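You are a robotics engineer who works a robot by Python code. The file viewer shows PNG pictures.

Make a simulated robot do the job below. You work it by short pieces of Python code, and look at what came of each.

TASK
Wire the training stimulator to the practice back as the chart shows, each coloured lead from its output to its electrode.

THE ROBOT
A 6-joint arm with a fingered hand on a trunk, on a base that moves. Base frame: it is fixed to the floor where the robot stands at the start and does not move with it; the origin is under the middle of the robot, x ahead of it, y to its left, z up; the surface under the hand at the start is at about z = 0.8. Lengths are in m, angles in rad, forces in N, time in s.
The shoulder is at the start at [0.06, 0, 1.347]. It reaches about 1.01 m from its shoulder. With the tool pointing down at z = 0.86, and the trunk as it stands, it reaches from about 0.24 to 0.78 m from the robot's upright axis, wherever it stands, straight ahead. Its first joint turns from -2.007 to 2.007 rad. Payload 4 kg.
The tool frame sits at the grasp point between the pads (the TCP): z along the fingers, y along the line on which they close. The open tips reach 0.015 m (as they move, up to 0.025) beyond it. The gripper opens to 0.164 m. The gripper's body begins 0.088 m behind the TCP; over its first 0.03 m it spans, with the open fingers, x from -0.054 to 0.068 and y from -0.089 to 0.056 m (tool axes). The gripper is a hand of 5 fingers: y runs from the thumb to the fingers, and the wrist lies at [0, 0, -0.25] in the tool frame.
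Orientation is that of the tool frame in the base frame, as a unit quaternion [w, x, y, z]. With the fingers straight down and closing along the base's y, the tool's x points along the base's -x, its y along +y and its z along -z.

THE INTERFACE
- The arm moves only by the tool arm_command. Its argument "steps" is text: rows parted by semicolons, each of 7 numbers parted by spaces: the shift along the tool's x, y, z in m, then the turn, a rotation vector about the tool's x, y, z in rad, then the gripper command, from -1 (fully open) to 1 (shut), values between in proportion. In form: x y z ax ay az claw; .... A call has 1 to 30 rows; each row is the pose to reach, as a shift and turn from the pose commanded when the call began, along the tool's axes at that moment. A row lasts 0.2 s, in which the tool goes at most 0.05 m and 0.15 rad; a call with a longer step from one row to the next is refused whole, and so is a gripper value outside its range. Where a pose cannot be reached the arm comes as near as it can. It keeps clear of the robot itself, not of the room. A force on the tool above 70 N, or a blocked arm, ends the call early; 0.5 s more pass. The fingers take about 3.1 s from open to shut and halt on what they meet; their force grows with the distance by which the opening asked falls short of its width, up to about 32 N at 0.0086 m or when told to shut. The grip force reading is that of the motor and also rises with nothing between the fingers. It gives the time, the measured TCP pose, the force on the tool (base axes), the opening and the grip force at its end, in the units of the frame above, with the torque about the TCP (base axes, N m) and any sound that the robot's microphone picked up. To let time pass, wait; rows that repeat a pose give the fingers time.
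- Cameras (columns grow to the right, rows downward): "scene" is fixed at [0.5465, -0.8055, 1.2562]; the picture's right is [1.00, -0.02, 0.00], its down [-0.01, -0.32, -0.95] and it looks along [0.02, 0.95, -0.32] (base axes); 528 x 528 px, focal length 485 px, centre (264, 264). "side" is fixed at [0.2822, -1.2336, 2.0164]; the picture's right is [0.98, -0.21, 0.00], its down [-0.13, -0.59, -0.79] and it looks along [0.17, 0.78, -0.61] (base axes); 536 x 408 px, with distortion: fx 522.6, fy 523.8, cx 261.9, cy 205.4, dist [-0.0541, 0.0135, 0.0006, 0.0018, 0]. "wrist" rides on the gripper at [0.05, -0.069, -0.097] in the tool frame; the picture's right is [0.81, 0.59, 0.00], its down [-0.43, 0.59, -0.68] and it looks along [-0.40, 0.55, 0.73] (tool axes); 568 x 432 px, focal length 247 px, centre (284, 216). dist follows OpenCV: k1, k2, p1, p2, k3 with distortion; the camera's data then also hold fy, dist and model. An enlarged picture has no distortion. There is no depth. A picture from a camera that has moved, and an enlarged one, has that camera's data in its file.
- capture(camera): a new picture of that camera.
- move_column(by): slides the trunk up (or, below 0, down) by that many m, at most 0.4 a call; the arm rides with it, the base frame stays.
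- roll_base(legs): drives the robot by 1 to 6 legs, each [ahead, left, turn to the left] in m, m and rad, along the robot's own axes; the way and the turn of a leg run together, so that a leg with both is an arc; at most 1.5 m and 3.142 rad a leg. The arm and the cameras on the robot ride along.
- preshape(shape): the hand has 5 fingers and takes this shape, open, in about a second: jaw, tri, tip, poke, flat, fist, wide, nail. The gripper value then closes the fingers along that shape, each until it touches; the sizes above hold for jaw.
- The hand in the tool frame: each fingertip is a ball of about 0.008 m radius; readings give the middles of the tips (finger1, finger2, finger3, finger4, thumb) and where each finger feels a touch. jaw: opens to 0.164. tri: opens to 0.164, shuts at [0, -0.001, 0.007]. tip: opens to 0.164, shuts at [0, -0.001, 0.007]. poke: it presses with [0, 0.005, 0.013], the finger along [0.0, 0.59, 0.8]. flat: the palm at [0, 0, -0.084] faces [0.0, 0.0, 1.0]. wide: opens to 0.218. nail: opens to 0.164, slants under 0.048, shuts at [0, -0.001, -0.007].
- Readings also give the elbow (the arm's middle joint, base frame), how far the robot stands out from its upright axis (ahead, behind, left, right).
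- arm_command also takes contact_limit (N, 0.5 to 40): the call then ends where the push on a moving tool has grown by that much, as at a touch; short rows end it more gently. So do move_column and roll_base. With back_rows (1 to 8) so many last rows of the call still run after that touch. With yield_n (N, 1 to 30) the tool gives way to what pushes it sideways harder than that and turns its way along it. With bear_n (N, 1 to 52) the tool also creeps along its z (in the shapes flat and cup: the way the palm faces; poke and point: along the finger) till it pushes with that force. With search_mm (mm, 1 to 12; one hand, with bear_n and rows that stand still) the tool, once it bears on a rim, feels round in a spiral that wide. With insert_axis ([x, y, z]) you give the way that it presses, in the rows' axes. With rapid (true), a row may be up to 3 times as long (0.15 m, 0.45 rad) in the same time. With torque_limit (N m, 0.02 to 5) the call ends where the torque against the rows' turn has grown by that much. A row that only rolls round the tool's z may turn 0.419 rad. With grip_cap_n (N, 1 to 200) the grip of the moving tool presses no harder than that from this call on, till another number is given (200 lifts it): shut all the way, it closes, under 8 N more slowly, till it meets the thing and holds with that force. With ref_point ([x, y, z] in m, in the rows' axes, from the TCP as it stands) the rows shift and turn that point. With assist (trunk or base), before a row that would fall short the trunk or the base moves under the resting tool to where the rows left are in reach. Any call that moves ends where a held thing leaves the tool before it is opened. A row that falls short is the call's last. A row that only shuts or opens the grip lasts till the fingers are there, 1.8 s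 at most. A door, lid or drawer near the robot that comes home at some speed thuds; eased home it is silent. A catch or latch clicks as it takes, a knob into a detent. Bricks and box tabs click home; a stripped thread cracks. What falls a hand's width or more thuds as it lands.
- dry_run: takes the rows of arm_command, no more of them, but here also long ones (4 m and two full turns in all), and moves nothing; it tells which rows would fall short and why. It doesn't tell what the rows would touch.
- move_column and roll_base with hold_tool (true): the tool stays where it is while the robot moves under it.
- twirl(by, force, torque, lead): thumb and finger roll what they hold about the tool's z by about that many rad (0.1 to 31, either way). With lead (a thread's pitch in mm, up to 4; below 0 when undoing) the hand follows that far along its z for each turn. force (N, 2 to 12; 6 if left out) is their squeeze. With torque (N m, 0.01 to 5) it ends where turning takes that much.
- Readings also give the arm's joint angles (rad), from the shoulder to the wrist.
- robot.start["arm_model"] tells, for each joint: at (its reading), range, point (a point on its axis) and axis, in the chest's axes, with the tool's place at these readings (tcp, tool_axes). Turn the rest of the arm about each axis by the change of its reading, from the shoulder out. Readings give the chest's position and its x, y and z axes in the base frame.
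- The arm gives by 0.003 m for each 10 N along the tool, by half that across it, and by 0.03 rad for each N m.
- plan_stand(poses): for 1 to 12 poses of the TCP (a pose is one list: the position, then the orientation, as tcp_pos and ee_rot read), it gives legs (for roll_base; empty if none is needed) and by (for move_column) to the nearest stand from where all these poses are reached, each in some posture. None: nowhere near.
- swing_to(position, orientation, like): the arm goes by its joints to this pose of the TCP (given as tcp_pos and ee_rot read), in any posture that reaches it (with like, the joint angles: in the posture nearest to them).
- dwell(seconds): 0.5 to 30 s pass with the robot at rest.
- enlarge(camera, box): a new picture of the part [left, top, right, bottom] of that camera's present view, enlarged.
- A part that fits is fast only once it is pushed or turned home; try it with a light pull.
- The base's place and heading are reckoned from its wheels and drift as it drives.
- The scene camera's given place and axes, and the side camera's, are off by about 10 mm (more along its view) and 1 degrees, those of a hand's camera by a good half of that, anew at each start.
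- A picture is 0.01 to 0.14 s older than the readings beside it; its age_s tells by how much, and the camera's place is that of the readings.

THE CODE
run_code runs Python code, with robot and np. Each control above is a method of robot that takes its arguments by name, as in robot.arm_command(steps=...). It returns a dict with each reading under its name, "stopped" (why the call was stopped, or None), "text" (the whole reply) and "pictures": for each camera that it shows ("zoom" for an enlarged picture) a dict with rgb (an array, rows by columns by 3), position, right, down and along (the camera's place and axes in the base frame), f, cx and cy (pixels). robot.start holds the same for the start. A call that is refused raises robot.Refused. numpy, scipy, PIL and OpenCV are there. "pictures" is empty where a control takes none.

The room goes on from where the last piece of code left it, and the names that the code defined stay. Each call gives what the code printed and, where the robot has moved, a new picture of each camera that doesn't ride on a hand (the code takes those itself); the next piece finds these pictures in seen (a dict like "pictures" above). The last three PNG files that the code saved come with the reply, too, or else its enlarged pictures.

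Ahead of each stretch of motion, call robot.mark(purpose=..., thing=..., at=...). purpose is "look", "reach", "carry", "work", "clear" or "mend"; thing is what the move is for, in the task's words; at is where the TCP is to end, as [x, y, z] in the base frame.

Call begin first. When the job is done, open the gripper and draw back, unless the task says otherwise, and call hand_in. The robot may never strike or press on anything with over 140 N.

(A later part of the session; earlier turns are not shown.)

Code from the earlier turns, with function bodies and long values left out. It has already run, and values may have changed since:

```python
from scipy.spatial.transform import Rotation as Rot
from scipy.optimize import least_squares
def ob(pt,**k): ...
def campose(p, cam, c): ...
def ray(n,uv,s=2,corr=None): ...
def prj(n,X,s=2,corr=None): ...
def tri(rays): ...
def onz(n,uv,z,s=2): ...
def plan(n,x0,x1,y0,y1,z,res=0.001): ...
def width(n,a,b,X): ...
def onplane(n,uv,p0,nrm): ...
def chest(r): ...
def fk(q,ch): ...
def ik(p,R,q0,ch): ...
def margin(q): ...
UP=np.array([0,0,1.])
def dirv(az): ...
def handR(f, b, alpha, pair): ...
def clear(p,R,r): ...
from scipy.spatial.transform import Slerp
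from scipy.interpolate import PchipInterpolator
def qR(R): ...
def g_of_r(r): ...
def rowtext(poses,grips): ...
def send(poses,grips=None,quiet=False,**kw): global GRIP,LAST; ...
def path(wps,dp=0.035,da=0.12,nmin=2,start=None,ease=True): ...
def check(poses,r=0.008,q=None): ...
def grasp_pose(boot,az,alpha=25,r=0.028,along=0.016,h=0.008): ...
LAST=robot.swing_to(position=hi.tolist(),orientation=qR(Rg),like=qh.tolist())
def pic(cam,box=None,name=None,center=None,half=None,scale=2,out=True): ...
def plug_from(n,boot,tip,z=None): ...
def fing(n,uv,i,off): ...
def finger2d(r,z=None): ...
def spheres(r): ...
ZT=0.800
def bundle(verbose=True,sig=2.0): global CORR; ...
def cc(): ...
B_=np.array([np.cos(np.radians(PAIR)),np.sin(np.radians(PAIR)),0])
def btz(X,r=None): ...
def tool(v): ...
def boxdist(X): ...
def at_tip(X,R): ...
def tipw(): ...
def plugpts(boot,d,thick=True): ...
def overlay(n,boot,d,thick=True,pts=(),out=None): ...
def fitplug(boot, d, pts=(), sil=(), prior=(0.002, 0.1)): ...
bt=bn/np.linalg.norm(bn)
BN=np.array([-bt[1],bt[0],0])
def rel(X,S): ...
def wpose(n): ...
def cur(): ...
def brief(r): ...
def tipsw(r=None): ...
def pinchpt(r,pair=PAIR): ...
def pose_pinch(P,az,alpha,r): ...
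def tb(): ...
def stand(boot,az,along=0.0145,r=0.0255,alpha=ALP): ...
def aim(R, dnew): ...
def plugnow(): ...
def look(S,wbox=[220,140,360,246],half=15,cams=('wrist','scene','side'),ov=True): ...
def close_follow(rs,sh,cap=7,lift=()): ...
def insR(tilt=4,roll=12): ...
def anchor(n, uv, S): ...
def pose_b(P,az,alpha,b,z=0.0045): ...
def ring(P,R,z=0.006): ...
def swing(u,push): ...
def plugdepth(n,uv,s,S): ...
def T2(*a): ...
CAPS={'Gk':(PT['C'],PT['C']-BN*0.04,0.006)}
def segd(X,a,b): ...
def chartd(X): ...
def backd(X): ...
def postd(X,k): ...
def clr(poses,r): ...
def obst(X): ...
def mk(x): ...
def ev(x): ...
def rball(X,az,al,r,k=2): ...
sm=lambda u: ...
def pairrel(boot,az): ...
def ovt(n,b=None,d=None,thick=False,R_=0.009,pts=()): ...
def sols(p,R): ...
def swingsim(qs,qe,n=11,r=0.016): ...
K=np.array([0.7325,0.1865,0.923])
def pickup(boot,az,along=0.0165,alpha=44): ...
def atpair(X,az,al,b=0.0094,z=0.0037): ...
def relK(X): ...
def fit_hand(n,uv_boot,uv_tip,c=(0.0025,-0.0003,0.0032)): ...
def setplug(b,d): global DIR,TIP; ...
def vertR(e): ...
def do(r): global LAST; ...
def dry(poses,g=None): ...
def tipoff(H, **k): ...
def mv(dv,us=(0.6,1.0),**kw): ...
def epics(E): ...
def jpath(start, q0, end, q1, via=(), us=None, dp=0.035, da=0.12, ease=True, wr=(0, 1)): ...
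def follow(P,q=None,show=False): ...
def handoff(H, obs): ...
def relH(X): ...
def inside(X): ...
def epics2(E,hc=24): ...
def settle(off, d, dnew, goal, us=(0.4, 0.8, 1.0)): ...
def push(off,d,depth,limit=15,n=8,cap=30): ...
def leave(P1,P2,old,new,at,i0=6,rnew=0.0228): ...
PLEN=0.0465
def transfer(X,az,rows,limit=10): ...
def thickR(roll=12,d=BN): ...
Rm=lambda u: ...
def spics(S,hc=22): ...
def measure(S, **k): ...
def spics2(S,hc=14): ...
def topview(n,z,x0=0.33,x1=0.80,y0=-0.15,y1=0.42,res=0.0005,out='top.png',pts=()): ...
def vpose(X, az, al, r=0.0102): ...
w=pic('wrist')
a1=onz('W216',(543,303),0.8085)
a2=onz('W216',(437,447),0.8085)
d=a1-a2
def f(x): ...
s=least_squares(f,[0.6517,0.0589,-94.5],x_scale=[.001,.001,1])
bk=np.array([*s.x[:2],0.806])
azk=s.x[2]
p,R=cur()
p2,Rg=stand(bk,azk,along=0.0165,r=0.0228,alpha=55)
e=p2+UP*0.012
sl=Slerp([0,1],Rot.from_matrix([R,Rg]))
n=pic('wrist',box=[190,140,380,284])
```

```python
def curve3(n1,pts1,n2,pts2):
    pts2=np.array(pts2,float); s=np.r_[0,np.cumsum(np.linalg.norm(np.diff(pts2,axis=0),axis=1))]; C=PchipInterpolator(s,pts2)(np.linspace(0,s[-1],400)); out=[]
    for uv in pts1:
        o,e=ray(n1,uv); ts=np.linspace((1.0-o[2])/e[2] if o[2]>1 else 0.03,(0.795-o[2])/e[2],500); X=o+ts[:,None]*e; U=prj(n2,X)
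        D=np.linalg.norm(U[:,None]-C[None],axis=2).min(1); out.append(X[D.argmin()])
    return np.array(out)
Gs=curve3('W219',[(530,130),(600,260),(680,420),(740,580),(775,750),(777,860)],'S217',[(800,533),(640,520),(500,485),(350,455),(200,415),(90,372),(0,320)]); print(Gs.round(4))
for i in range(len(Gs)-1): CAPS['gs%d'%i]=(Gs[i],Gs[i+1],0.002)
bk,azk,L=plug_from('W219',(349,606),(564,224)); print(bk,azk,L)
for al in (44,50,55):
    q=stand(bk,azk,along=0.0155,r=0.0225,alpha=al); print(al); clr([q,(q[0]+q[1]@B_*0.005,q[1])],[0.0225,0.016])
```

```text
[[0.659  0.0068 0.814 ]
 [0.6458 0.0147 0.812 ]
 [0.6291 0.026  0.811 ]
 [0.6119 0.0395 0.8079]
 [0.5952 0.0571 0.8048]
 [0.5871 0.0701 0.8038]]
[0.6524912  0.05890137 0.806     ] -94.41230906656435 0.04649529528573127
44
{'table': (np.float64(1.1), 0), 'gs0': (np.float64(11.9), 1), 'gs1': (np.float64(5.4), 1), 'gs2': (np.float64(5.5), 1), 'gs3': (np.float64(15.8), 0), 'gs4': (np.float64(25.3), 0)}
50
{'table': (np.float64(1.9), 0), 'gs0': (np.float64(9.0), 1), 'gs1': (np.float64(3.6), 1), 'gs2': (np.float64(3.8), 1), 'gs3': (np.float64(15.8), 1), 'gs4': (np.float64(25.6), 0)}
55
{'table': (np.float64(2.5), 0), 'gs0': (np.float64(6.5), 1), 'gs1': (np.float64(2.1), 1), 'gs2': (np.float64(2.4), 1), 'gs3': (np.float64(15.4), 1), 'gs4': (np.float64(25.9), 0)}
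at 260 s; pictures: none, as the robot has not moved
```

```python
def pickup(boot,az,along=0.0165,alpha=44,back=0.0):
    p2,Rg=stand(boot,az,along=along,r=0.0225,alpha=alpha)
    send([(p2+UP*d,Rg) for d in [0.008,0.004,0.001,-0.001,-0.003,-0.0045,-0.006]],contact_limit=7); tb(); pairrel(boot,az)
    h=tipsw()[2:4,2].mean()-ZT
    if h>0.0102: print('too high',h); return False
    tp,Rt=cur(); b=Rt@B_; rs=[0.0225,0.019,0.016,0.0138,0.0138,0.0138]; sh=[0.001,0.003,0.005,0.0065,0.0068,0.0068]
    ps=[(tp+b*s,Rt) for s in sh]; gs=[g_of_r(r) for r in rs]
    for h,u in zip([0.003,0.008,0.013],[0,0.5,1]): ps.append((ps[len(sh)-1][0]+UP*h-dirv(az)*back*u,Rt)); gs.append(gs[-1])
    send(ps,gs,grip_cap_n=7); tb(); return True
for k in [k for k in CAPS if k.startswith('gs')]: del CAPS[k]
ok=pickup(bk,azk,along=0.016,alpha=51,back=0.006)
print(pic('wrist',box=[190,150,380,294]),pic('side',center=bk+UP*0.01,half=22))
```

```text
stopped: None {'time': 261.8, 'tcp_pos': [0.6499, 0.0353, 0.823], 'ft_force': [-0.6, 1.7, 6.7], 'finger_gap': 0.0293, 'grip_force': 0.0, 'joint angles': [-0.305, 1.543, 0.0, 0.948, 2.417, -1.072, 1.197]}
  tips [[0.0208, -0.0072, 0.0057], [0.0139, 0.0188, 0.0057], [-0.0107, 0.0178, 0.0071], [-0.0193, -0.0067, 0.0064], [-0.0002, -0.0234, 0.0069]] {'touch': [None, None, [-0.0179, 0.0191, 0.0114], [-0.0252, -0.0041, 0.0096], None]}
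tips btz [[-22.0, -0.4, 5.7], [-7.4, 22.2, 5.7], [15.7, 13.6, 7.1], [16.3, -12.3, 6.4], [-7.0, -22.3, 6.9]]
touch btz [None, None, [22.9, 12.6, 11.4], [22.7, -11.7, 9.6], None]
ball 3 along 17.3 right 13.1 z 7.1
ball 4 along 16.4 right -12.9 z 7.3
stopped: None {'time': 264.1, 'tcp_pos': [0.6511, 0.0456, 0.8296], 'ft_force': [0.0, 1.0, 0.7], 'finger_gap': 0.0227, 'grip_force': 6.8, 'joint angles': [-0.323, 1.534, 0.0, 0.944, 2.429, -1.089, 1.199]}
  tips [[0.0092, -0.0034, 0.0018], [0.0063, 0.009, 0.0032], [-0.0056, 0.013, 0.0041], [-0.0128, -0.0085, 0.0029], [0.0005, -0.0133, 0.0045]] {'touch': [None, None, [-0.0075, 0.0086, 0.0043], [-0.0108, -0.0039, 0.0038], None]}
tips btz [[-9.8, -0.4, 1.8], [-3.2, 10.5, 3.2], [9.3, 10.6, 4.1], [9.5, -12.0, 2.9], [-4.6, -12.5, 4.5]]
touch btz [None, None, [9.8, 5.9, 4.3], [9.1, -7.0, 3.8], None]
W220 S221
at 265 s; pictures: scene, side, W220.png, S221.png
```

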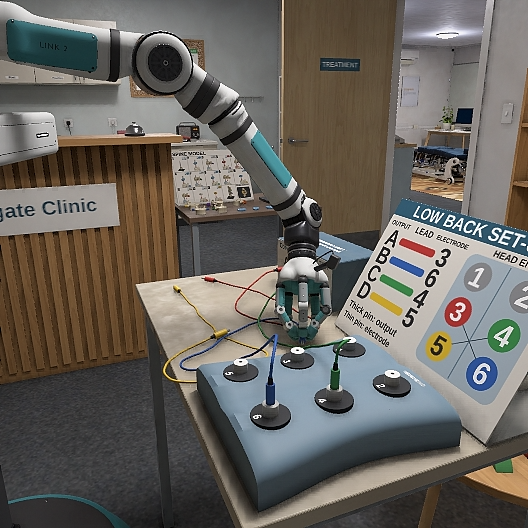

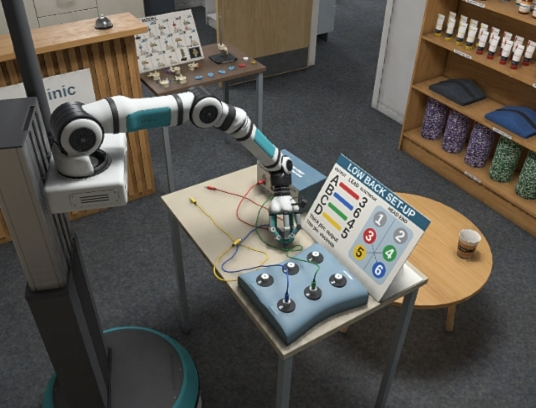

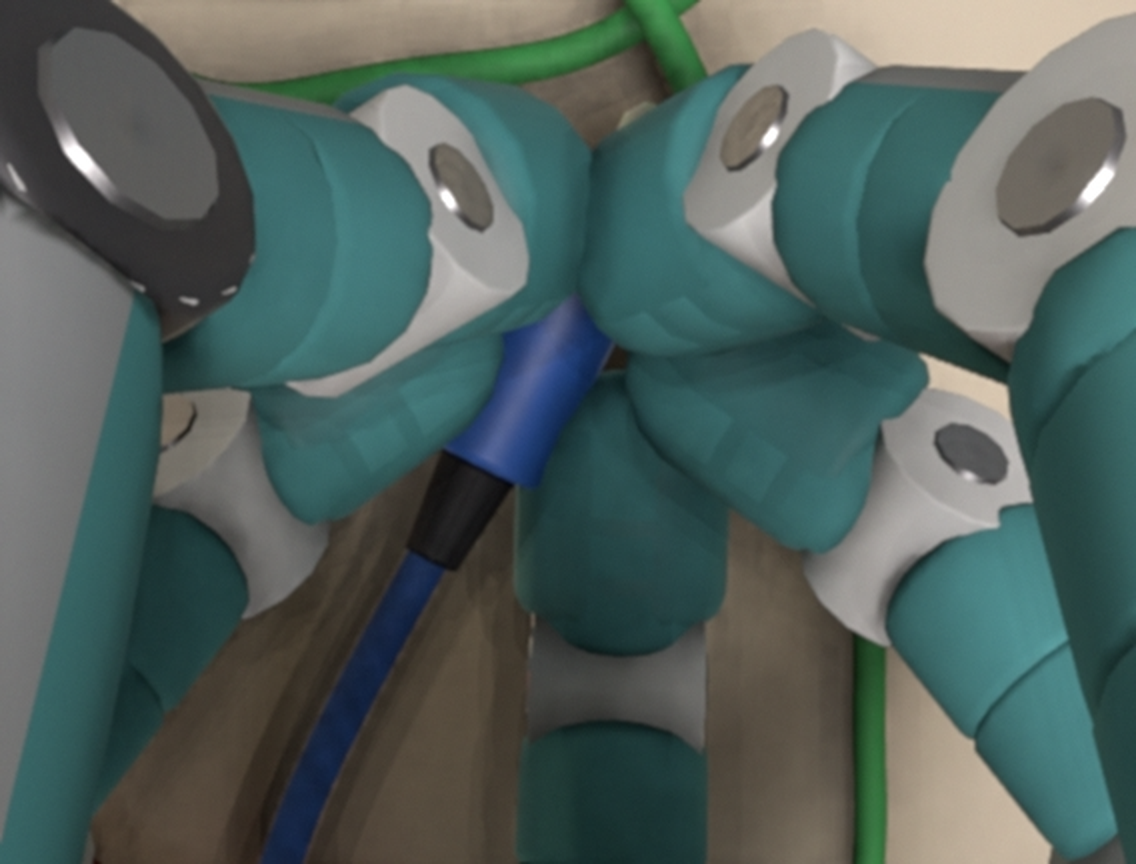

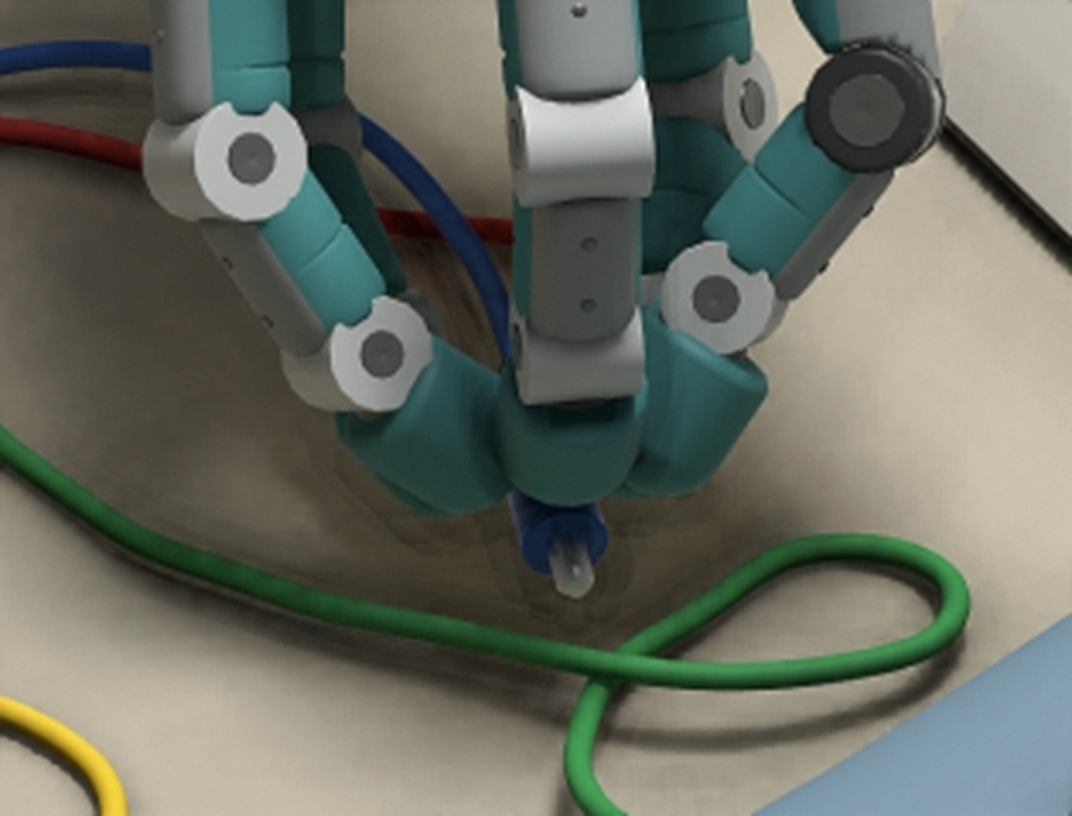

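```python
p,R=cur(); X0=p+R@tool([0.0094,0,0.0037]); print(X0)
AZ2=68; d2=dirv(AZ2)
Xh=K-d2*0.0035+UP*0.022
W=[atpair(X0+[0.0,0.008,0.035],-88,50),atpair(np.array([0.657,0.085,0.895]),-50,46),atpair(np.array([0.675,0.12,0.935]),-5,42),atpair(np.array([0.705,0.155,0.955]),38,42),atpair(Xh,AZ2,46)]
P=path(W,dp=0.024,da=0.10); follow(P,show=True); clr(P,0.013)
print([round(boxdist(np.array([p+R@tool([-0.013,0,0.022])]))[0]*1e3) for p,R in P])
```

```text
[0.65252214 0.05033215 0.82116968]
[0.652 0.048 0.843] [-0.34  1.51  0.    0.97  2.41 -1.09  1.19]
[0.653 0.053 0.863] [-0.35  1.44  0.    1.07  2.37 -1.06  1.18]
[0.653 0.058 0.873] [-0.37  1.38  0.    1.16  2.29 -1.    1.18]
[0.654 0.062 0.881] [-0.39  1.34  0.    1.25  2.21 -0.95  1.19]
[0.655 0.067 0.887] [-0.4   1.3   0.    1.32  2.12 -0.9   1.2 ]
[0.656 0.071 0.892] [-0.41  1.27  0.    1.39  2.01 -0.85  1.23]
[0.658 0.075 0.897] [-0.42  1.23  0.    1.46  1.9  -0.8   1.25]
[0.659 0.08  0.902] [-0.42  1.21  0.    1.52  1.78 -0.76  1.29]
[0.661 0.084 0.907] [-0.42  1.18  0.    1.59  1.65 -0.73  1.33]
[0.662 0.089 0.913] [-0.42  1.15  0.    1.65  1.5  -0.69  1.39]
[0.665 0.094 0.919] [-0.41  1.12  0.    1.7   1.35 -0.67  1.45]
[0.667 0.099 0.925] [-0.4   1.1   0.    1.75  1.19 -0.65  1.51]
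[0.67  0.104 0.931] [-0.38  1.07  0.    1.79  1.02 -0.64  1.57]
[0.673 0.11  0.936] [-0.36  1.06  0.    1.83  0.85 -0.63  1.62]
[0.676 0.115 0.941] [-0.34  1.04  0.    1.86  0.68 -0.63  1.68]
[0.679 0.12  0.945] [-0.31  1.03  0.    1.88  0.51 -0.63  1.73]
[0.682 0.125 0.948] [-0.28  1.02  0.    1.89  0.34 -0.61  1.78]
[0.686 0.13  0.952] [-0.25  1.01  0.    1.89  0.16 -0.6   1.83]
[0.69  0.135 0.956] [-0.21  1.    0.    1.88 -0.03 -0.58  1.89]
[0.694 0.141 0.959] [-0.18  1.    0.    1.87 -0.22 -0.57  1.96]
[0.698 0.146 0.962] [-0.15  1.    0.    1.84 -0.42 -0.56  2.04]
[0.703 0.151 0.964] [-0.12  1.01  0.    1.8  -0.63 -0.55  2.14]
[0.708 0.157 0.964] [-0.1   1.03  0.    1.75 -0.84 -0.56  2.25]
[0.712 0.163 0.964] [-0.08  1.05  0.    1.69 -1.06 -0.56  2.37]
[0.717 0.168 0.963] [-0.07  1.07  0.    1.62 -1.28 -0.57  2.49]
[0.722 0.174 0.961] [-0.06  1.1   0.    1.54 -1.49 -0.6   2.61]
[0.727 0.181 0.958] [-0.05  1.14  0.    1.45 -1.67 -0.65  2.72]
[0.731 0.185 0.956] [-0.05  1.17  0.    1.37 -1.79 -0.69  2.78]
[0.733 0.187 0.954] [-0.05  1.19  0.    1.33 -1.85 -0.71  2.81]
rows 29 margin 0.19 step 0.22 [-0.05  1.19  0.    1.33 -1.85 -0.71  2.81]
{'box': (np.float64(10.5), 28), 'table': (np.float64(23.7), 0)}
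[182, 177, 171, 165, 159, 153, 147, 140, 133, 125, 117, 109, 101, 92, 84, 77, 69, 62, 56, 51, 46, 42, 39, 36, 33, 31, 28, 25, 23]
at 267 s; pictures: none, as the robot has not moved
```

```python
robot.mark(purpose='carry',thing='blue lead, thick plug',at=P[-1][0].round(3).tolist())
send(P); tb()
w=pic('wrist',box=[160,110,400,292]); a=pic('scene',center=K+UP*0.02,half=30); s=pic('side',center=K+UP*0.02,half=26); print(w,a,s,prj(w,K)); ovt(a,pts=[K])
```

```text
stopped: None {'time': 273.8, 'tcp_pos': [0.731, 0.187, 0.9533], 'ft_force': [-0.2, -0.8, -0.5], 'finger_gap': 0.0191, 'grip_force': 7.0, 'joint angles': [-0.04, 1.182, 0.0, 1.349, -1.85, -0.719, 2.808]}
  tips [[0.0086, -0.0048, 0.0029], [0.0059, 0.0094, 0.0027], [-0.0052, 0.0141, 0.0049], [-0.0125, -0.0078, 0.0052], [0.0005, -0.0133, 0.0045]] {'touch': [None, None, [-0.0062, 0.0103, 0.0049], [-0.0098, -0.0039, 0.0049], None]}
tips btz [[-9.7, -1.9, 2.9], [-2.7, 10.8, 2.7], [9.3, 11.8, 4.9], [9.5, -11.3, 5.2], [-4.6, -12.5, 4.5]]
touch btz [None, None, [9.1, 7.9, 4.9], [8.1, -6.7, 4.9], None]
W222 C223 S224 [510.74211315 468.90555553]
at 276 s; pictures: scene, side, C223.png, S224.png, C223_t.png
```

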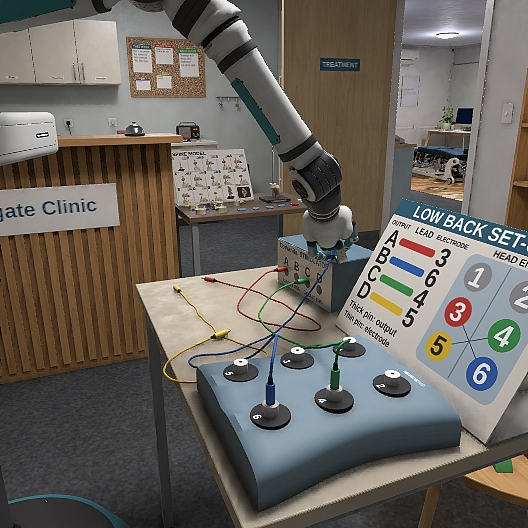

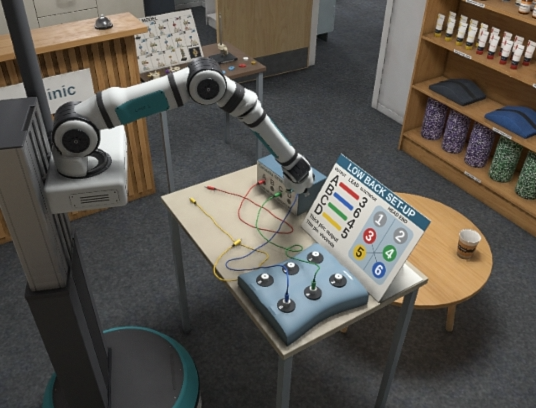

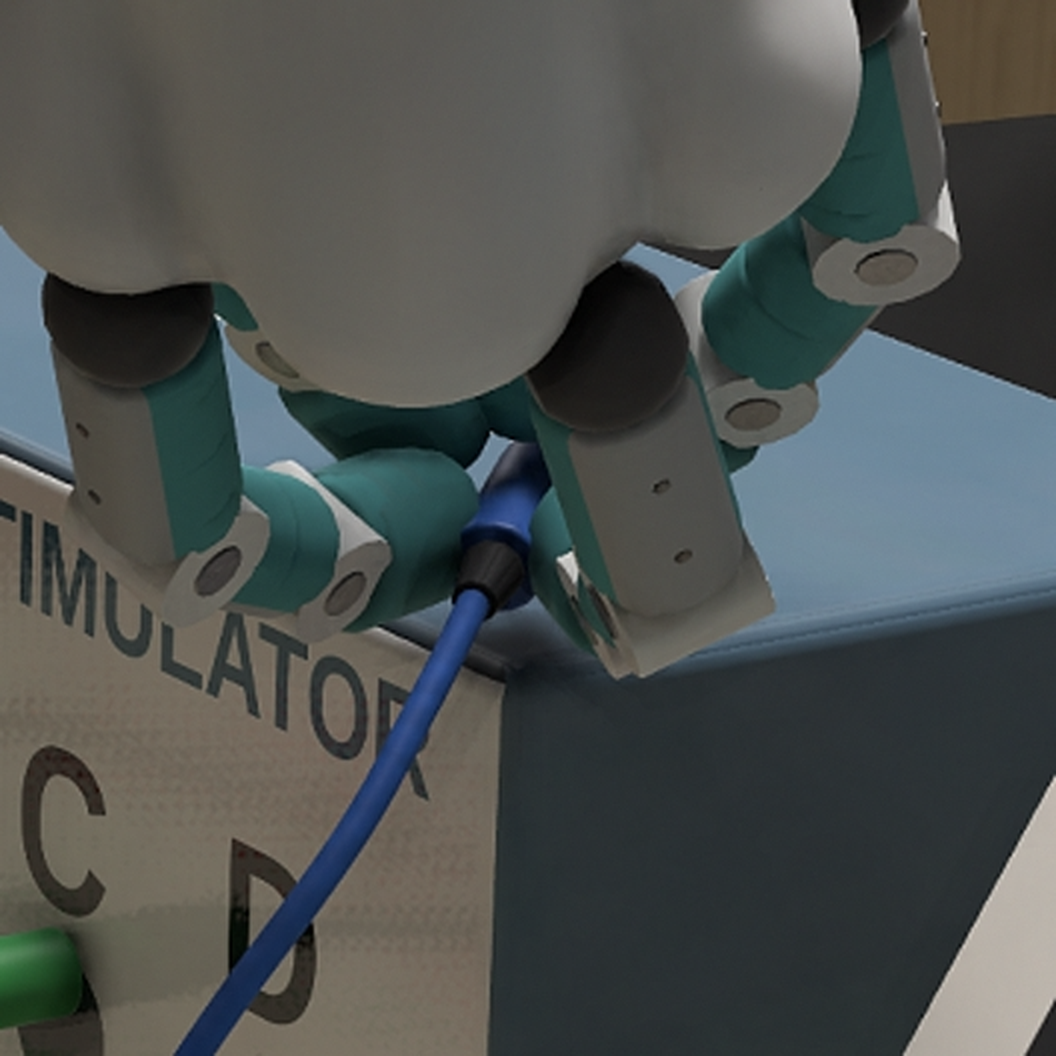

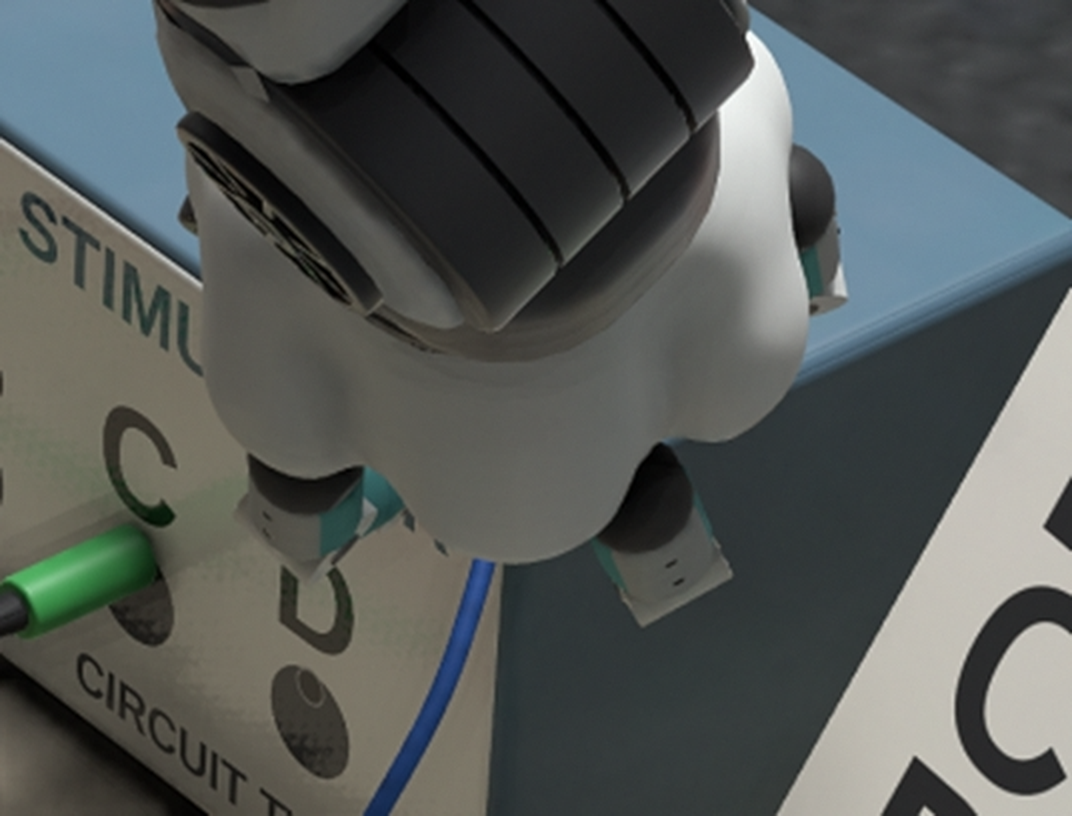

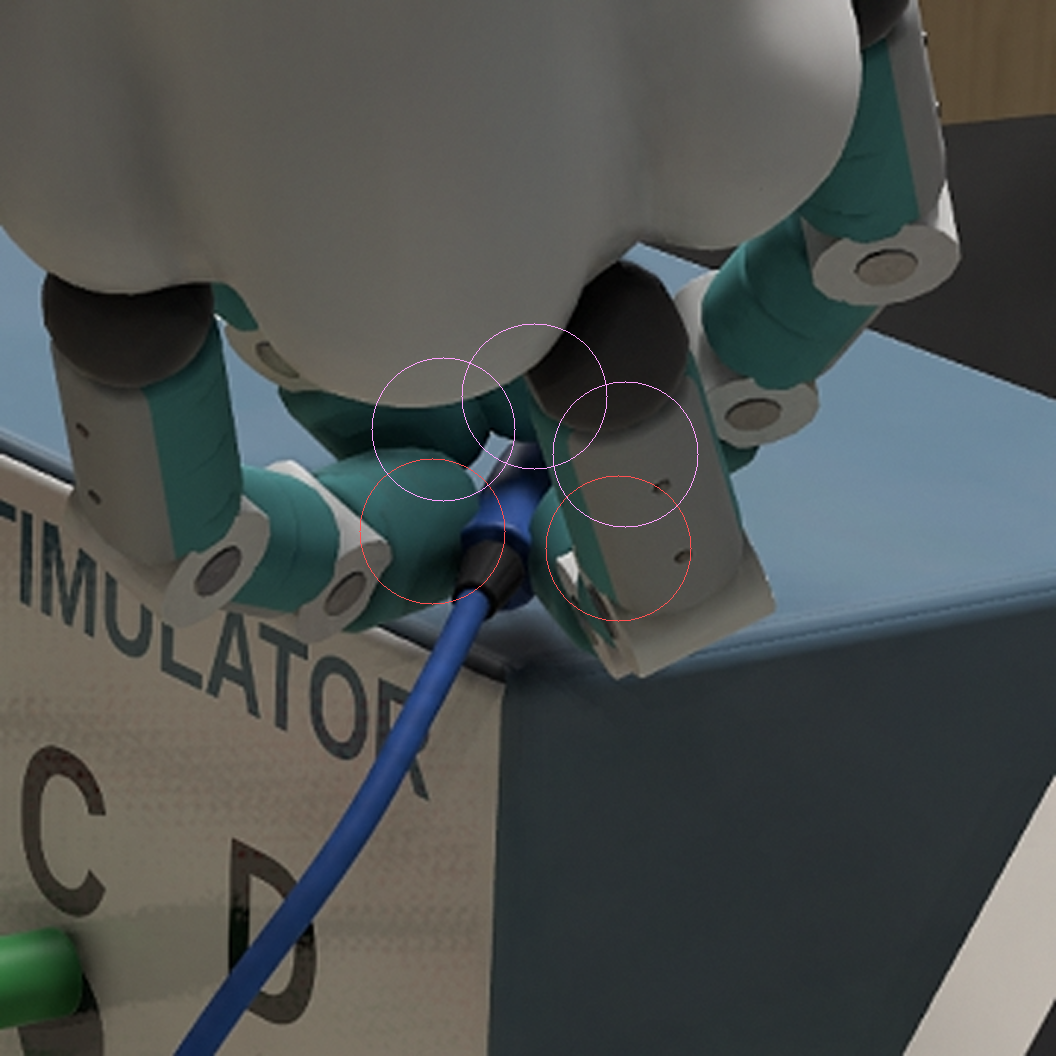

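```python
ovt('W222',pts=[K,K-bt*0.03,K-bt*0.05,K+BN*0.03,K+BN*0.05,K+BN*0.07]); p,R=cur(); print(relK(p+R@tool([0.0094,0,0.0037])))
```

```text
[-4.3  0.  20.4]
at 276 s; pictures: W222_t.png
```

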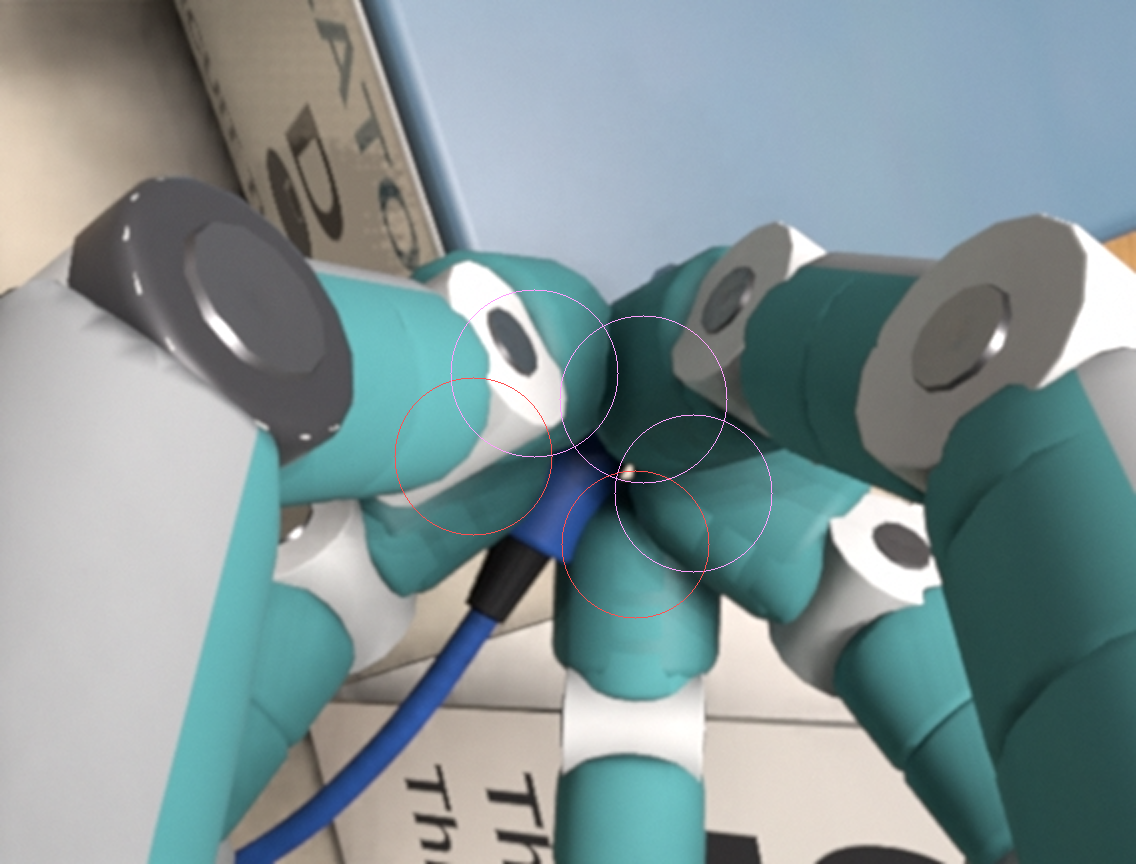

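```python
def corner_from(n,front,side,z=0.9205):
    f=np.mean([(onz(n,uv,z)-K)@BN for uv in front]); s=np.mean([(onz(n,uv,z+0.001)-K)@bt for uv in side]); print('front, side offsets',round(f*1e3,1),round(s*1e3,1)); return K+BN*f+bt*s
Kc=corner_from('W222',[(360,0),(443,250)],[(1105,243),(1135,232)])
if np.linalg.norm(Kc-K)<0.0035:
    Ku=(Kc+K)/2
    robot.mark(purpose='carry',thing='blue lead, thick plug',at=atpair(Ku,AZ2,31)[0].round(3).tolist())
    transfer(Ku,AZ2,[(-3.5,12,46),(-3.5,8,45),(-3.5,4.5,42.5),(-3.7,2,39),(-4,0.2,35),(-4.3,-1,31)])
    w=pic('wrist',box=[190,130,380,274]); a=pic('scene',center=K+UP*0.01,half=24); print(w,a)
```

```text
front, side offsets 1.8 1.3
rows 6 margin 0.19 step 0.07 [ 0.02  1.34  0.    1.27 -1.57 -0.93  2.52]
stopped: stopped in row 5: the force on the tool changed by as much as was asked; the commanded pose now lies on the row's line, as far along as the tool got {'time': 278.6, 'tcp_pos': [0.7344, 0.1866, 0.9403], 'ft_force': [1.0, -0.9, 2.6], 'finger_gap': 0.0178, 'grip_force': 6.5, 'joint angles': [-0.017, 1.243, 0.0, 1.318, -1.733, -0.775, 2.684]}
  tips [[0.0102, -0.0045, 0.0031], [0.0064, 0.0082, 0.003], [-0.0052, 0.0141, 0.0049], [-0.012, -0.0088, 0.0041], [0.0, -0.0132, 0.0056]] {'touch': [None, None, [-0.0036, 0.0096, 0.0051], [-0.009, -0.0047, 0.0061], None]}
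tips btz [[-11.1, -1.1, 3.1], [-3.6, 9.8, 3.0], [9.3, 11.8, 4.9], [8.7, -12.1, 4.1], [-4.1, -12.6, 5.6]]
touch btz [None, None, [6.4, 8.0, 5.1], [7.1, -7.3, 6.1], None]
pair [-4.3  1.4  8.4]
W225 C226
at 280 s; pictures: scene, side, W225.png, C226.png
```

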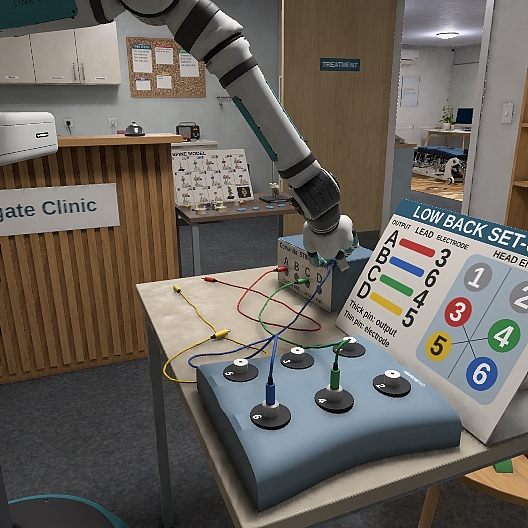

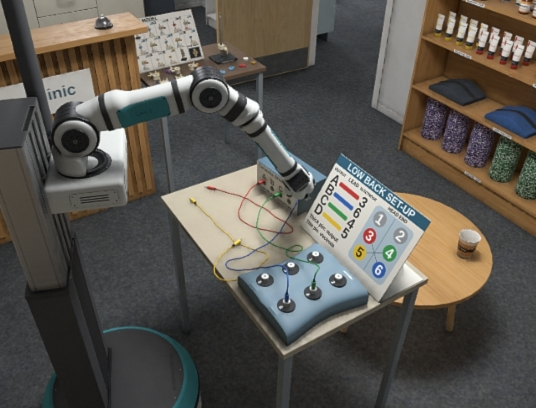

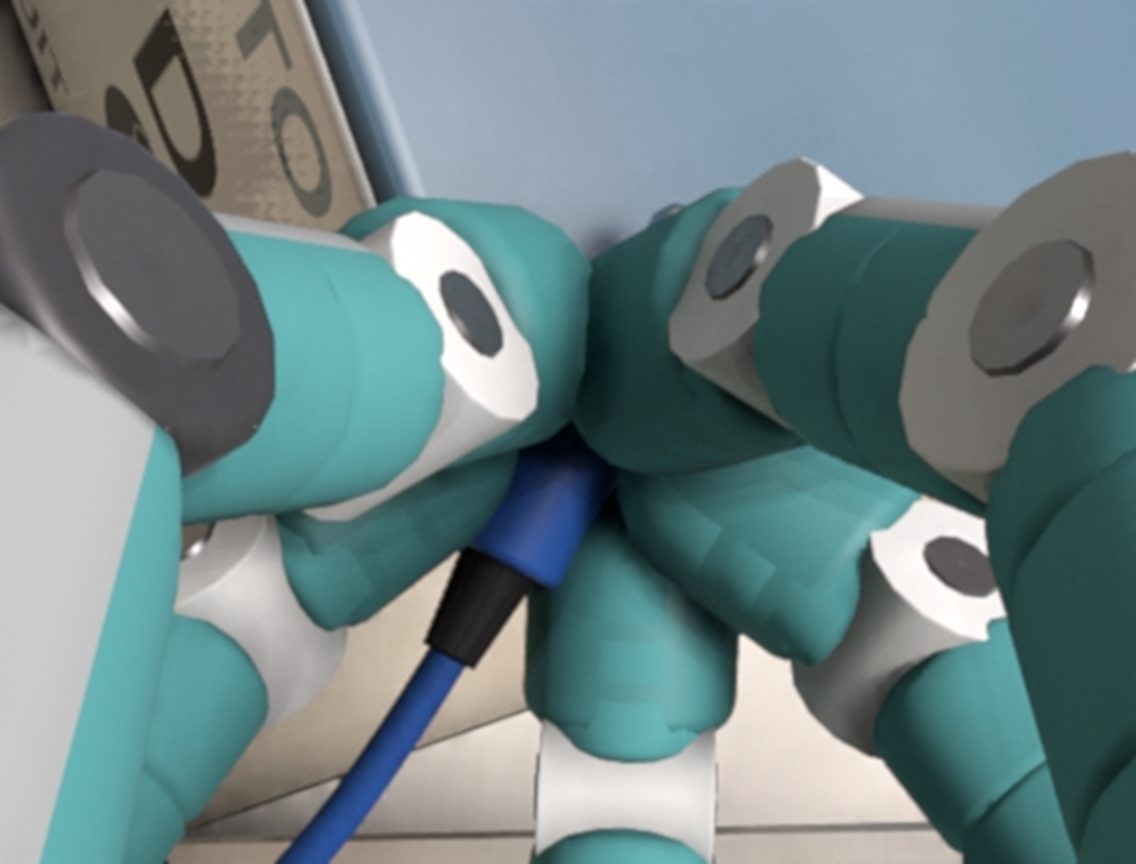

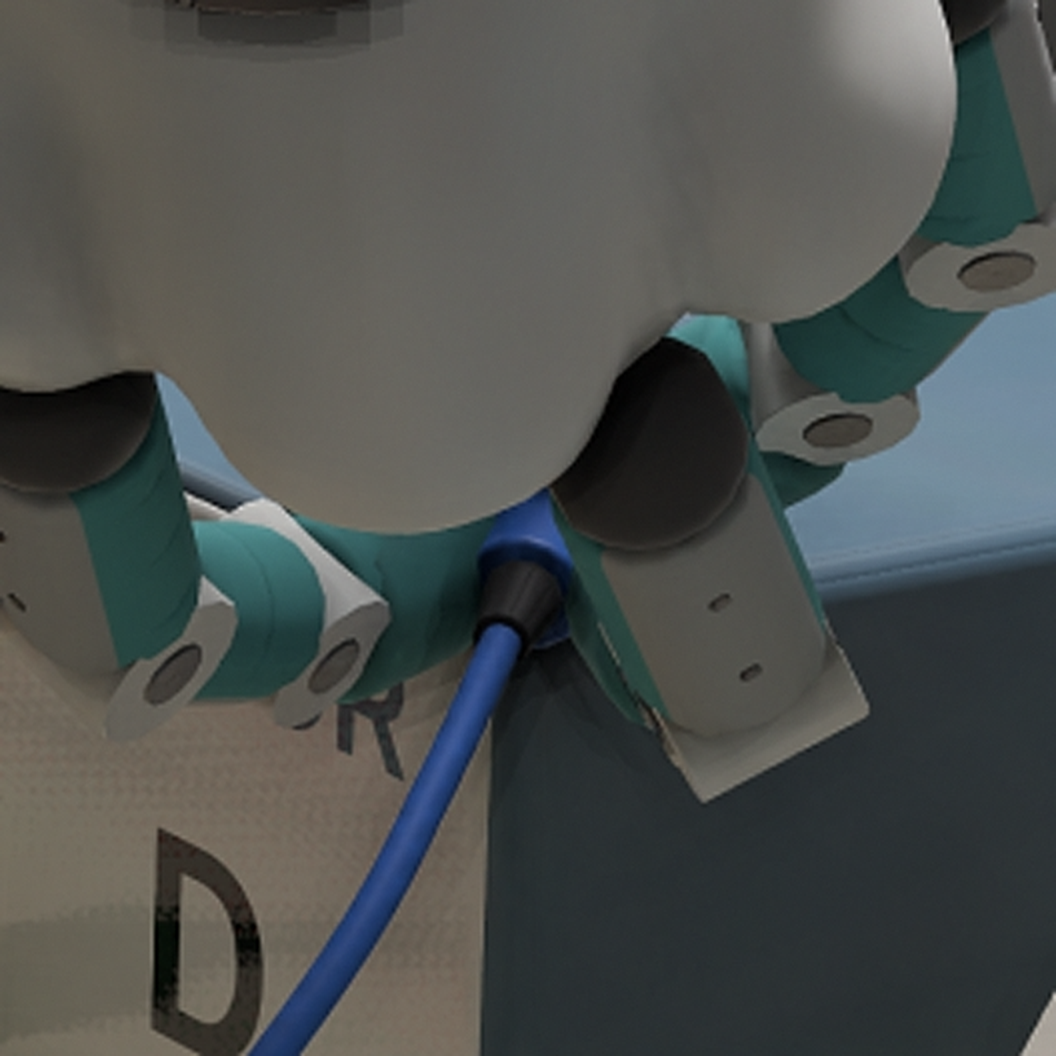

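```python
print(LAST['text'][:1500])
b,d=fit_hand('W225',(451,656),(672,216),c=(0.0068,0.0003,0.0055))
print('boot relK',relK(b),'tip',relK(b+d*PLEN),'el',np.degrees(np.arcsin(d[2])))
print([relK(x).tolist() for x in tipsw()])
X=T2(('W225',(451,656)),('C226',(501,630))); print('boot by scene',relK(X))
overlay('C226',b,d,pts=[Ku]); overlay('W225',b,d,pts=[Ku]); clr([cur()],0.014)
```

```text
time: 278.6
tcp_pos: [0.7344, 0.1866, 0.9403]
ee_rot: [-0.28, 0.826, 0.384, 0.303]
ft_force: [1.0, -0.9, 2.6]
wrist_torque: [0.01, -0.02, -0.03]
finger_gap: 0.0178
grip_force: 6.5
shape: jaw
fingertips: [[0.0102, -0.0045, 0.0031], [0.0064, 0.0082, 0.003], [-0.0052, 0.0141, 0.0049], [-0.012, -0.0088, 0.0041], [0.0, -0.0132, 0.0056]]
touch: [-, -, [-0.0036, 0.0096, 0.0051], [-0.009, -0.0047, 0.0061], -]
joint angles: [-0.017, 1.243, 0.0, 1.318, -1.733, -0.775, 2.684]
elbow: [0.4062, 0.0043, 1.4242]
joints allow a turn about the tool's z of: [0.175, -5.585]
trunk travel left (down, up): [-0.875, 0.115]
robot x, y, heading: [0.0007, 0.0031, 0.001]
stands out: [0.781, 0.308, 0.308, 0.308]
chest position: [0.0027, 0.0013, 1.3457]
chest axes: [[1.0, -0.0001, -0.002], [0.0001, 1.0, -0.0008], [0.002, 0.0008, 1.0]]
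stopped in row 5: the force on the tool changed by as much as was asked; the commanded pose now lies on the row's line, as far along as the tool got
res [ 0.   0.5 -0.3  0.2] boot [ 0.0189 -0.0006 -0.0062] tip [-0.0141  0.0003  0.0265] grip at 0.0169
boot relK [-17.9   1.    7.8] tip [28.4  4.  11. ] el 3.979802555407146
[[8.9, 1.7, 24.2], [3.4, 12.4, 18.7], [-3.8, 14.1, 7.8], [-2.9, -9.8, 8.7], [6.7, -9.8, 17.3]]
boot by scene [-17.8   1.3   6.2]
{'box': (np.float64(-2.4), 0)}
at 280 s; pictures: C226_o.png, W225_o.png
```

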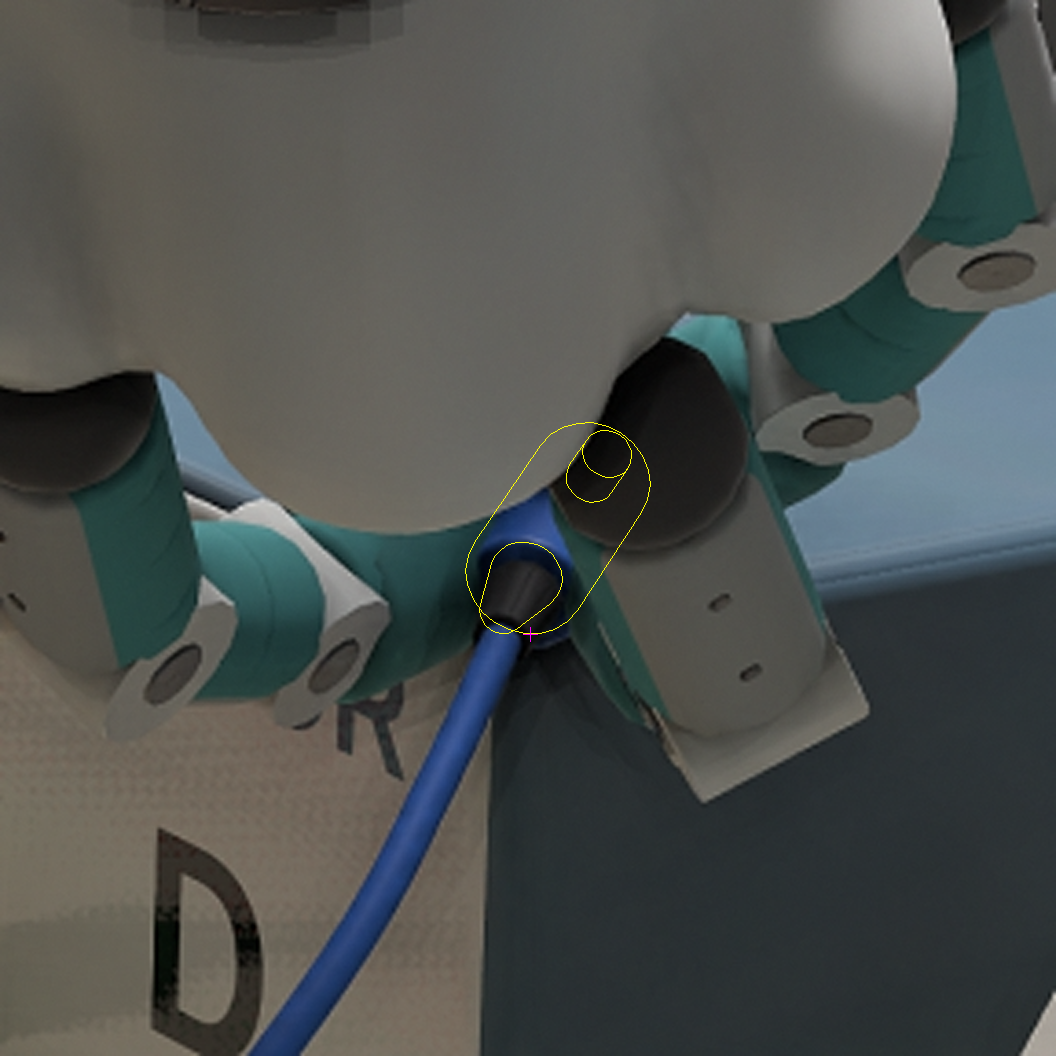

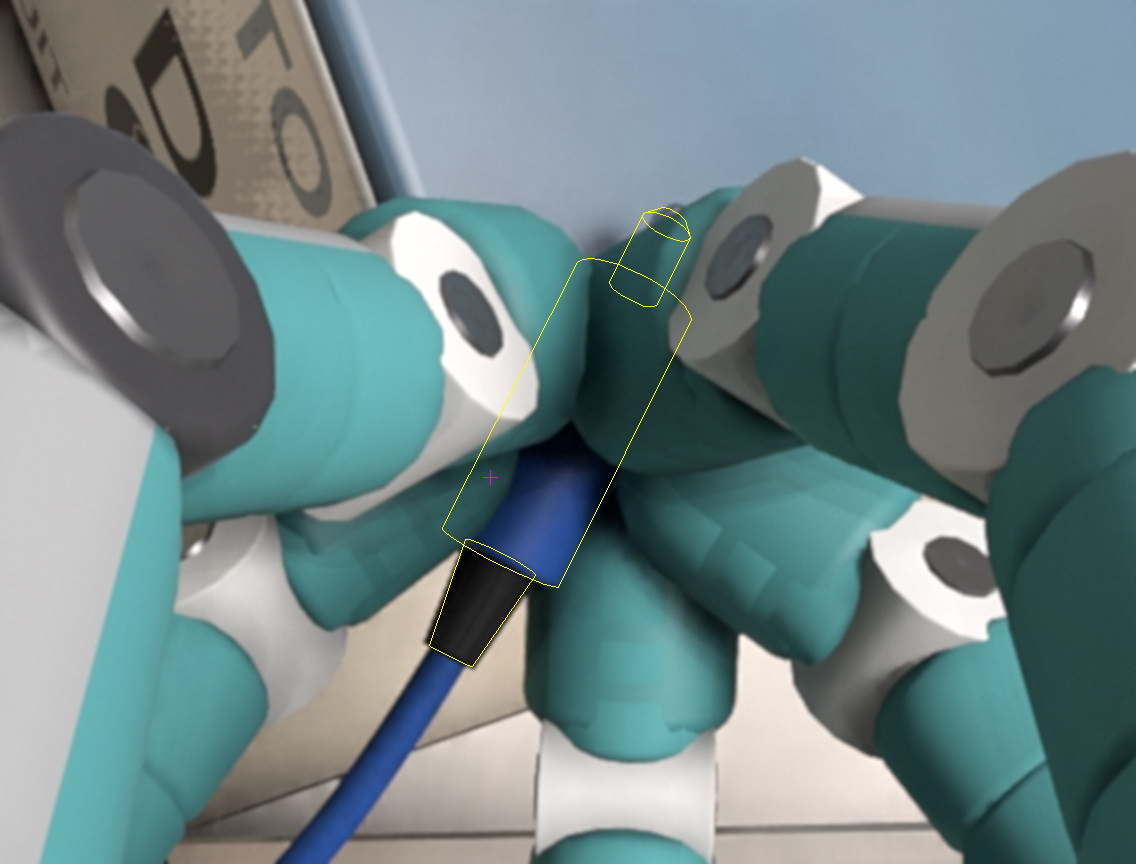

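```python
def transfer(X,az,rows,limit=10,**kw):
    d=dirv(az); P=[atpair(X+d*x*1e-3+UP*y*1e-3,az,al) for x,y,al in rows]; follow(P)
    send(P,contact_limit=limit,**kw); tb(); p,R=cur(); C=p+R@tool([0.0094,0,0.0037])
    print('pair',(np.array([(C-X)@d,(C-X)@dirv(az-90),(C-X)[2]])*1e3).round(1))
transfer(Ku-dirv(AZ2-90)*0.0005,AZ2,[(-4.5,6.5,40),(-4.7,4.5,37.5),(-4.8,2.5,35),(-5,0.8,33),(-5,-0.5,31)],limit=9,grip_cap_n=5)
w=pic('wrist',box=[190,130,380,274]); a=pic('scene',center=K+UP*0.01,half=24); print(w,a)
```

```text
rows 5 margin 0.34 step 0.05 [ 0.02  1.34  0.    1.27 -1.57 -0.93  2.52]
stopped: stopped in row 5: the force on the tool changed by as much as was asked; the commanded pose now lies on the row's line, as far along as the tool got {'time': 283.7, 'tcp_pos': [0.7326, 0.1848, 0.9382], 'ft_force': [0.0, -1.4, 5.4], 'finger_gap': 0.0187, 'grip_force': 4.8, 'joint angles': [0.021, 1.311, 0.0, 1.295, -1.583, -0.913, 2.532]}
  tips [[0.0099, -0.0036, 0.0031], [0.0073, 0.0093, 0.0045], [-0.0053, 0.0148, 0.0046], [-0.011, -0.0088, 0.003], [0.0003, -0.0133, 0.0038]] {'touch': [None, None, [-0.005, 0.0095, 0.0049], [-0.0089, -0.0046, 0.0058], None]}
tips btz [[-10.5, -0.4, 3.1], [-4.1, 11.1, 4.5], [9.6, 12.4, 4.6], [7.7, -11.8, 3.0], [-4.4, -12.6, 3.8]]
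touch btz [None, None, [7.7, 7.5, 4.9], [7.0, -7.1, 5.8], None]
pair [-4.   0.5  4.6]
W227 C228
at 285 s; pictures: scene, side, W227.png, C228.png
```

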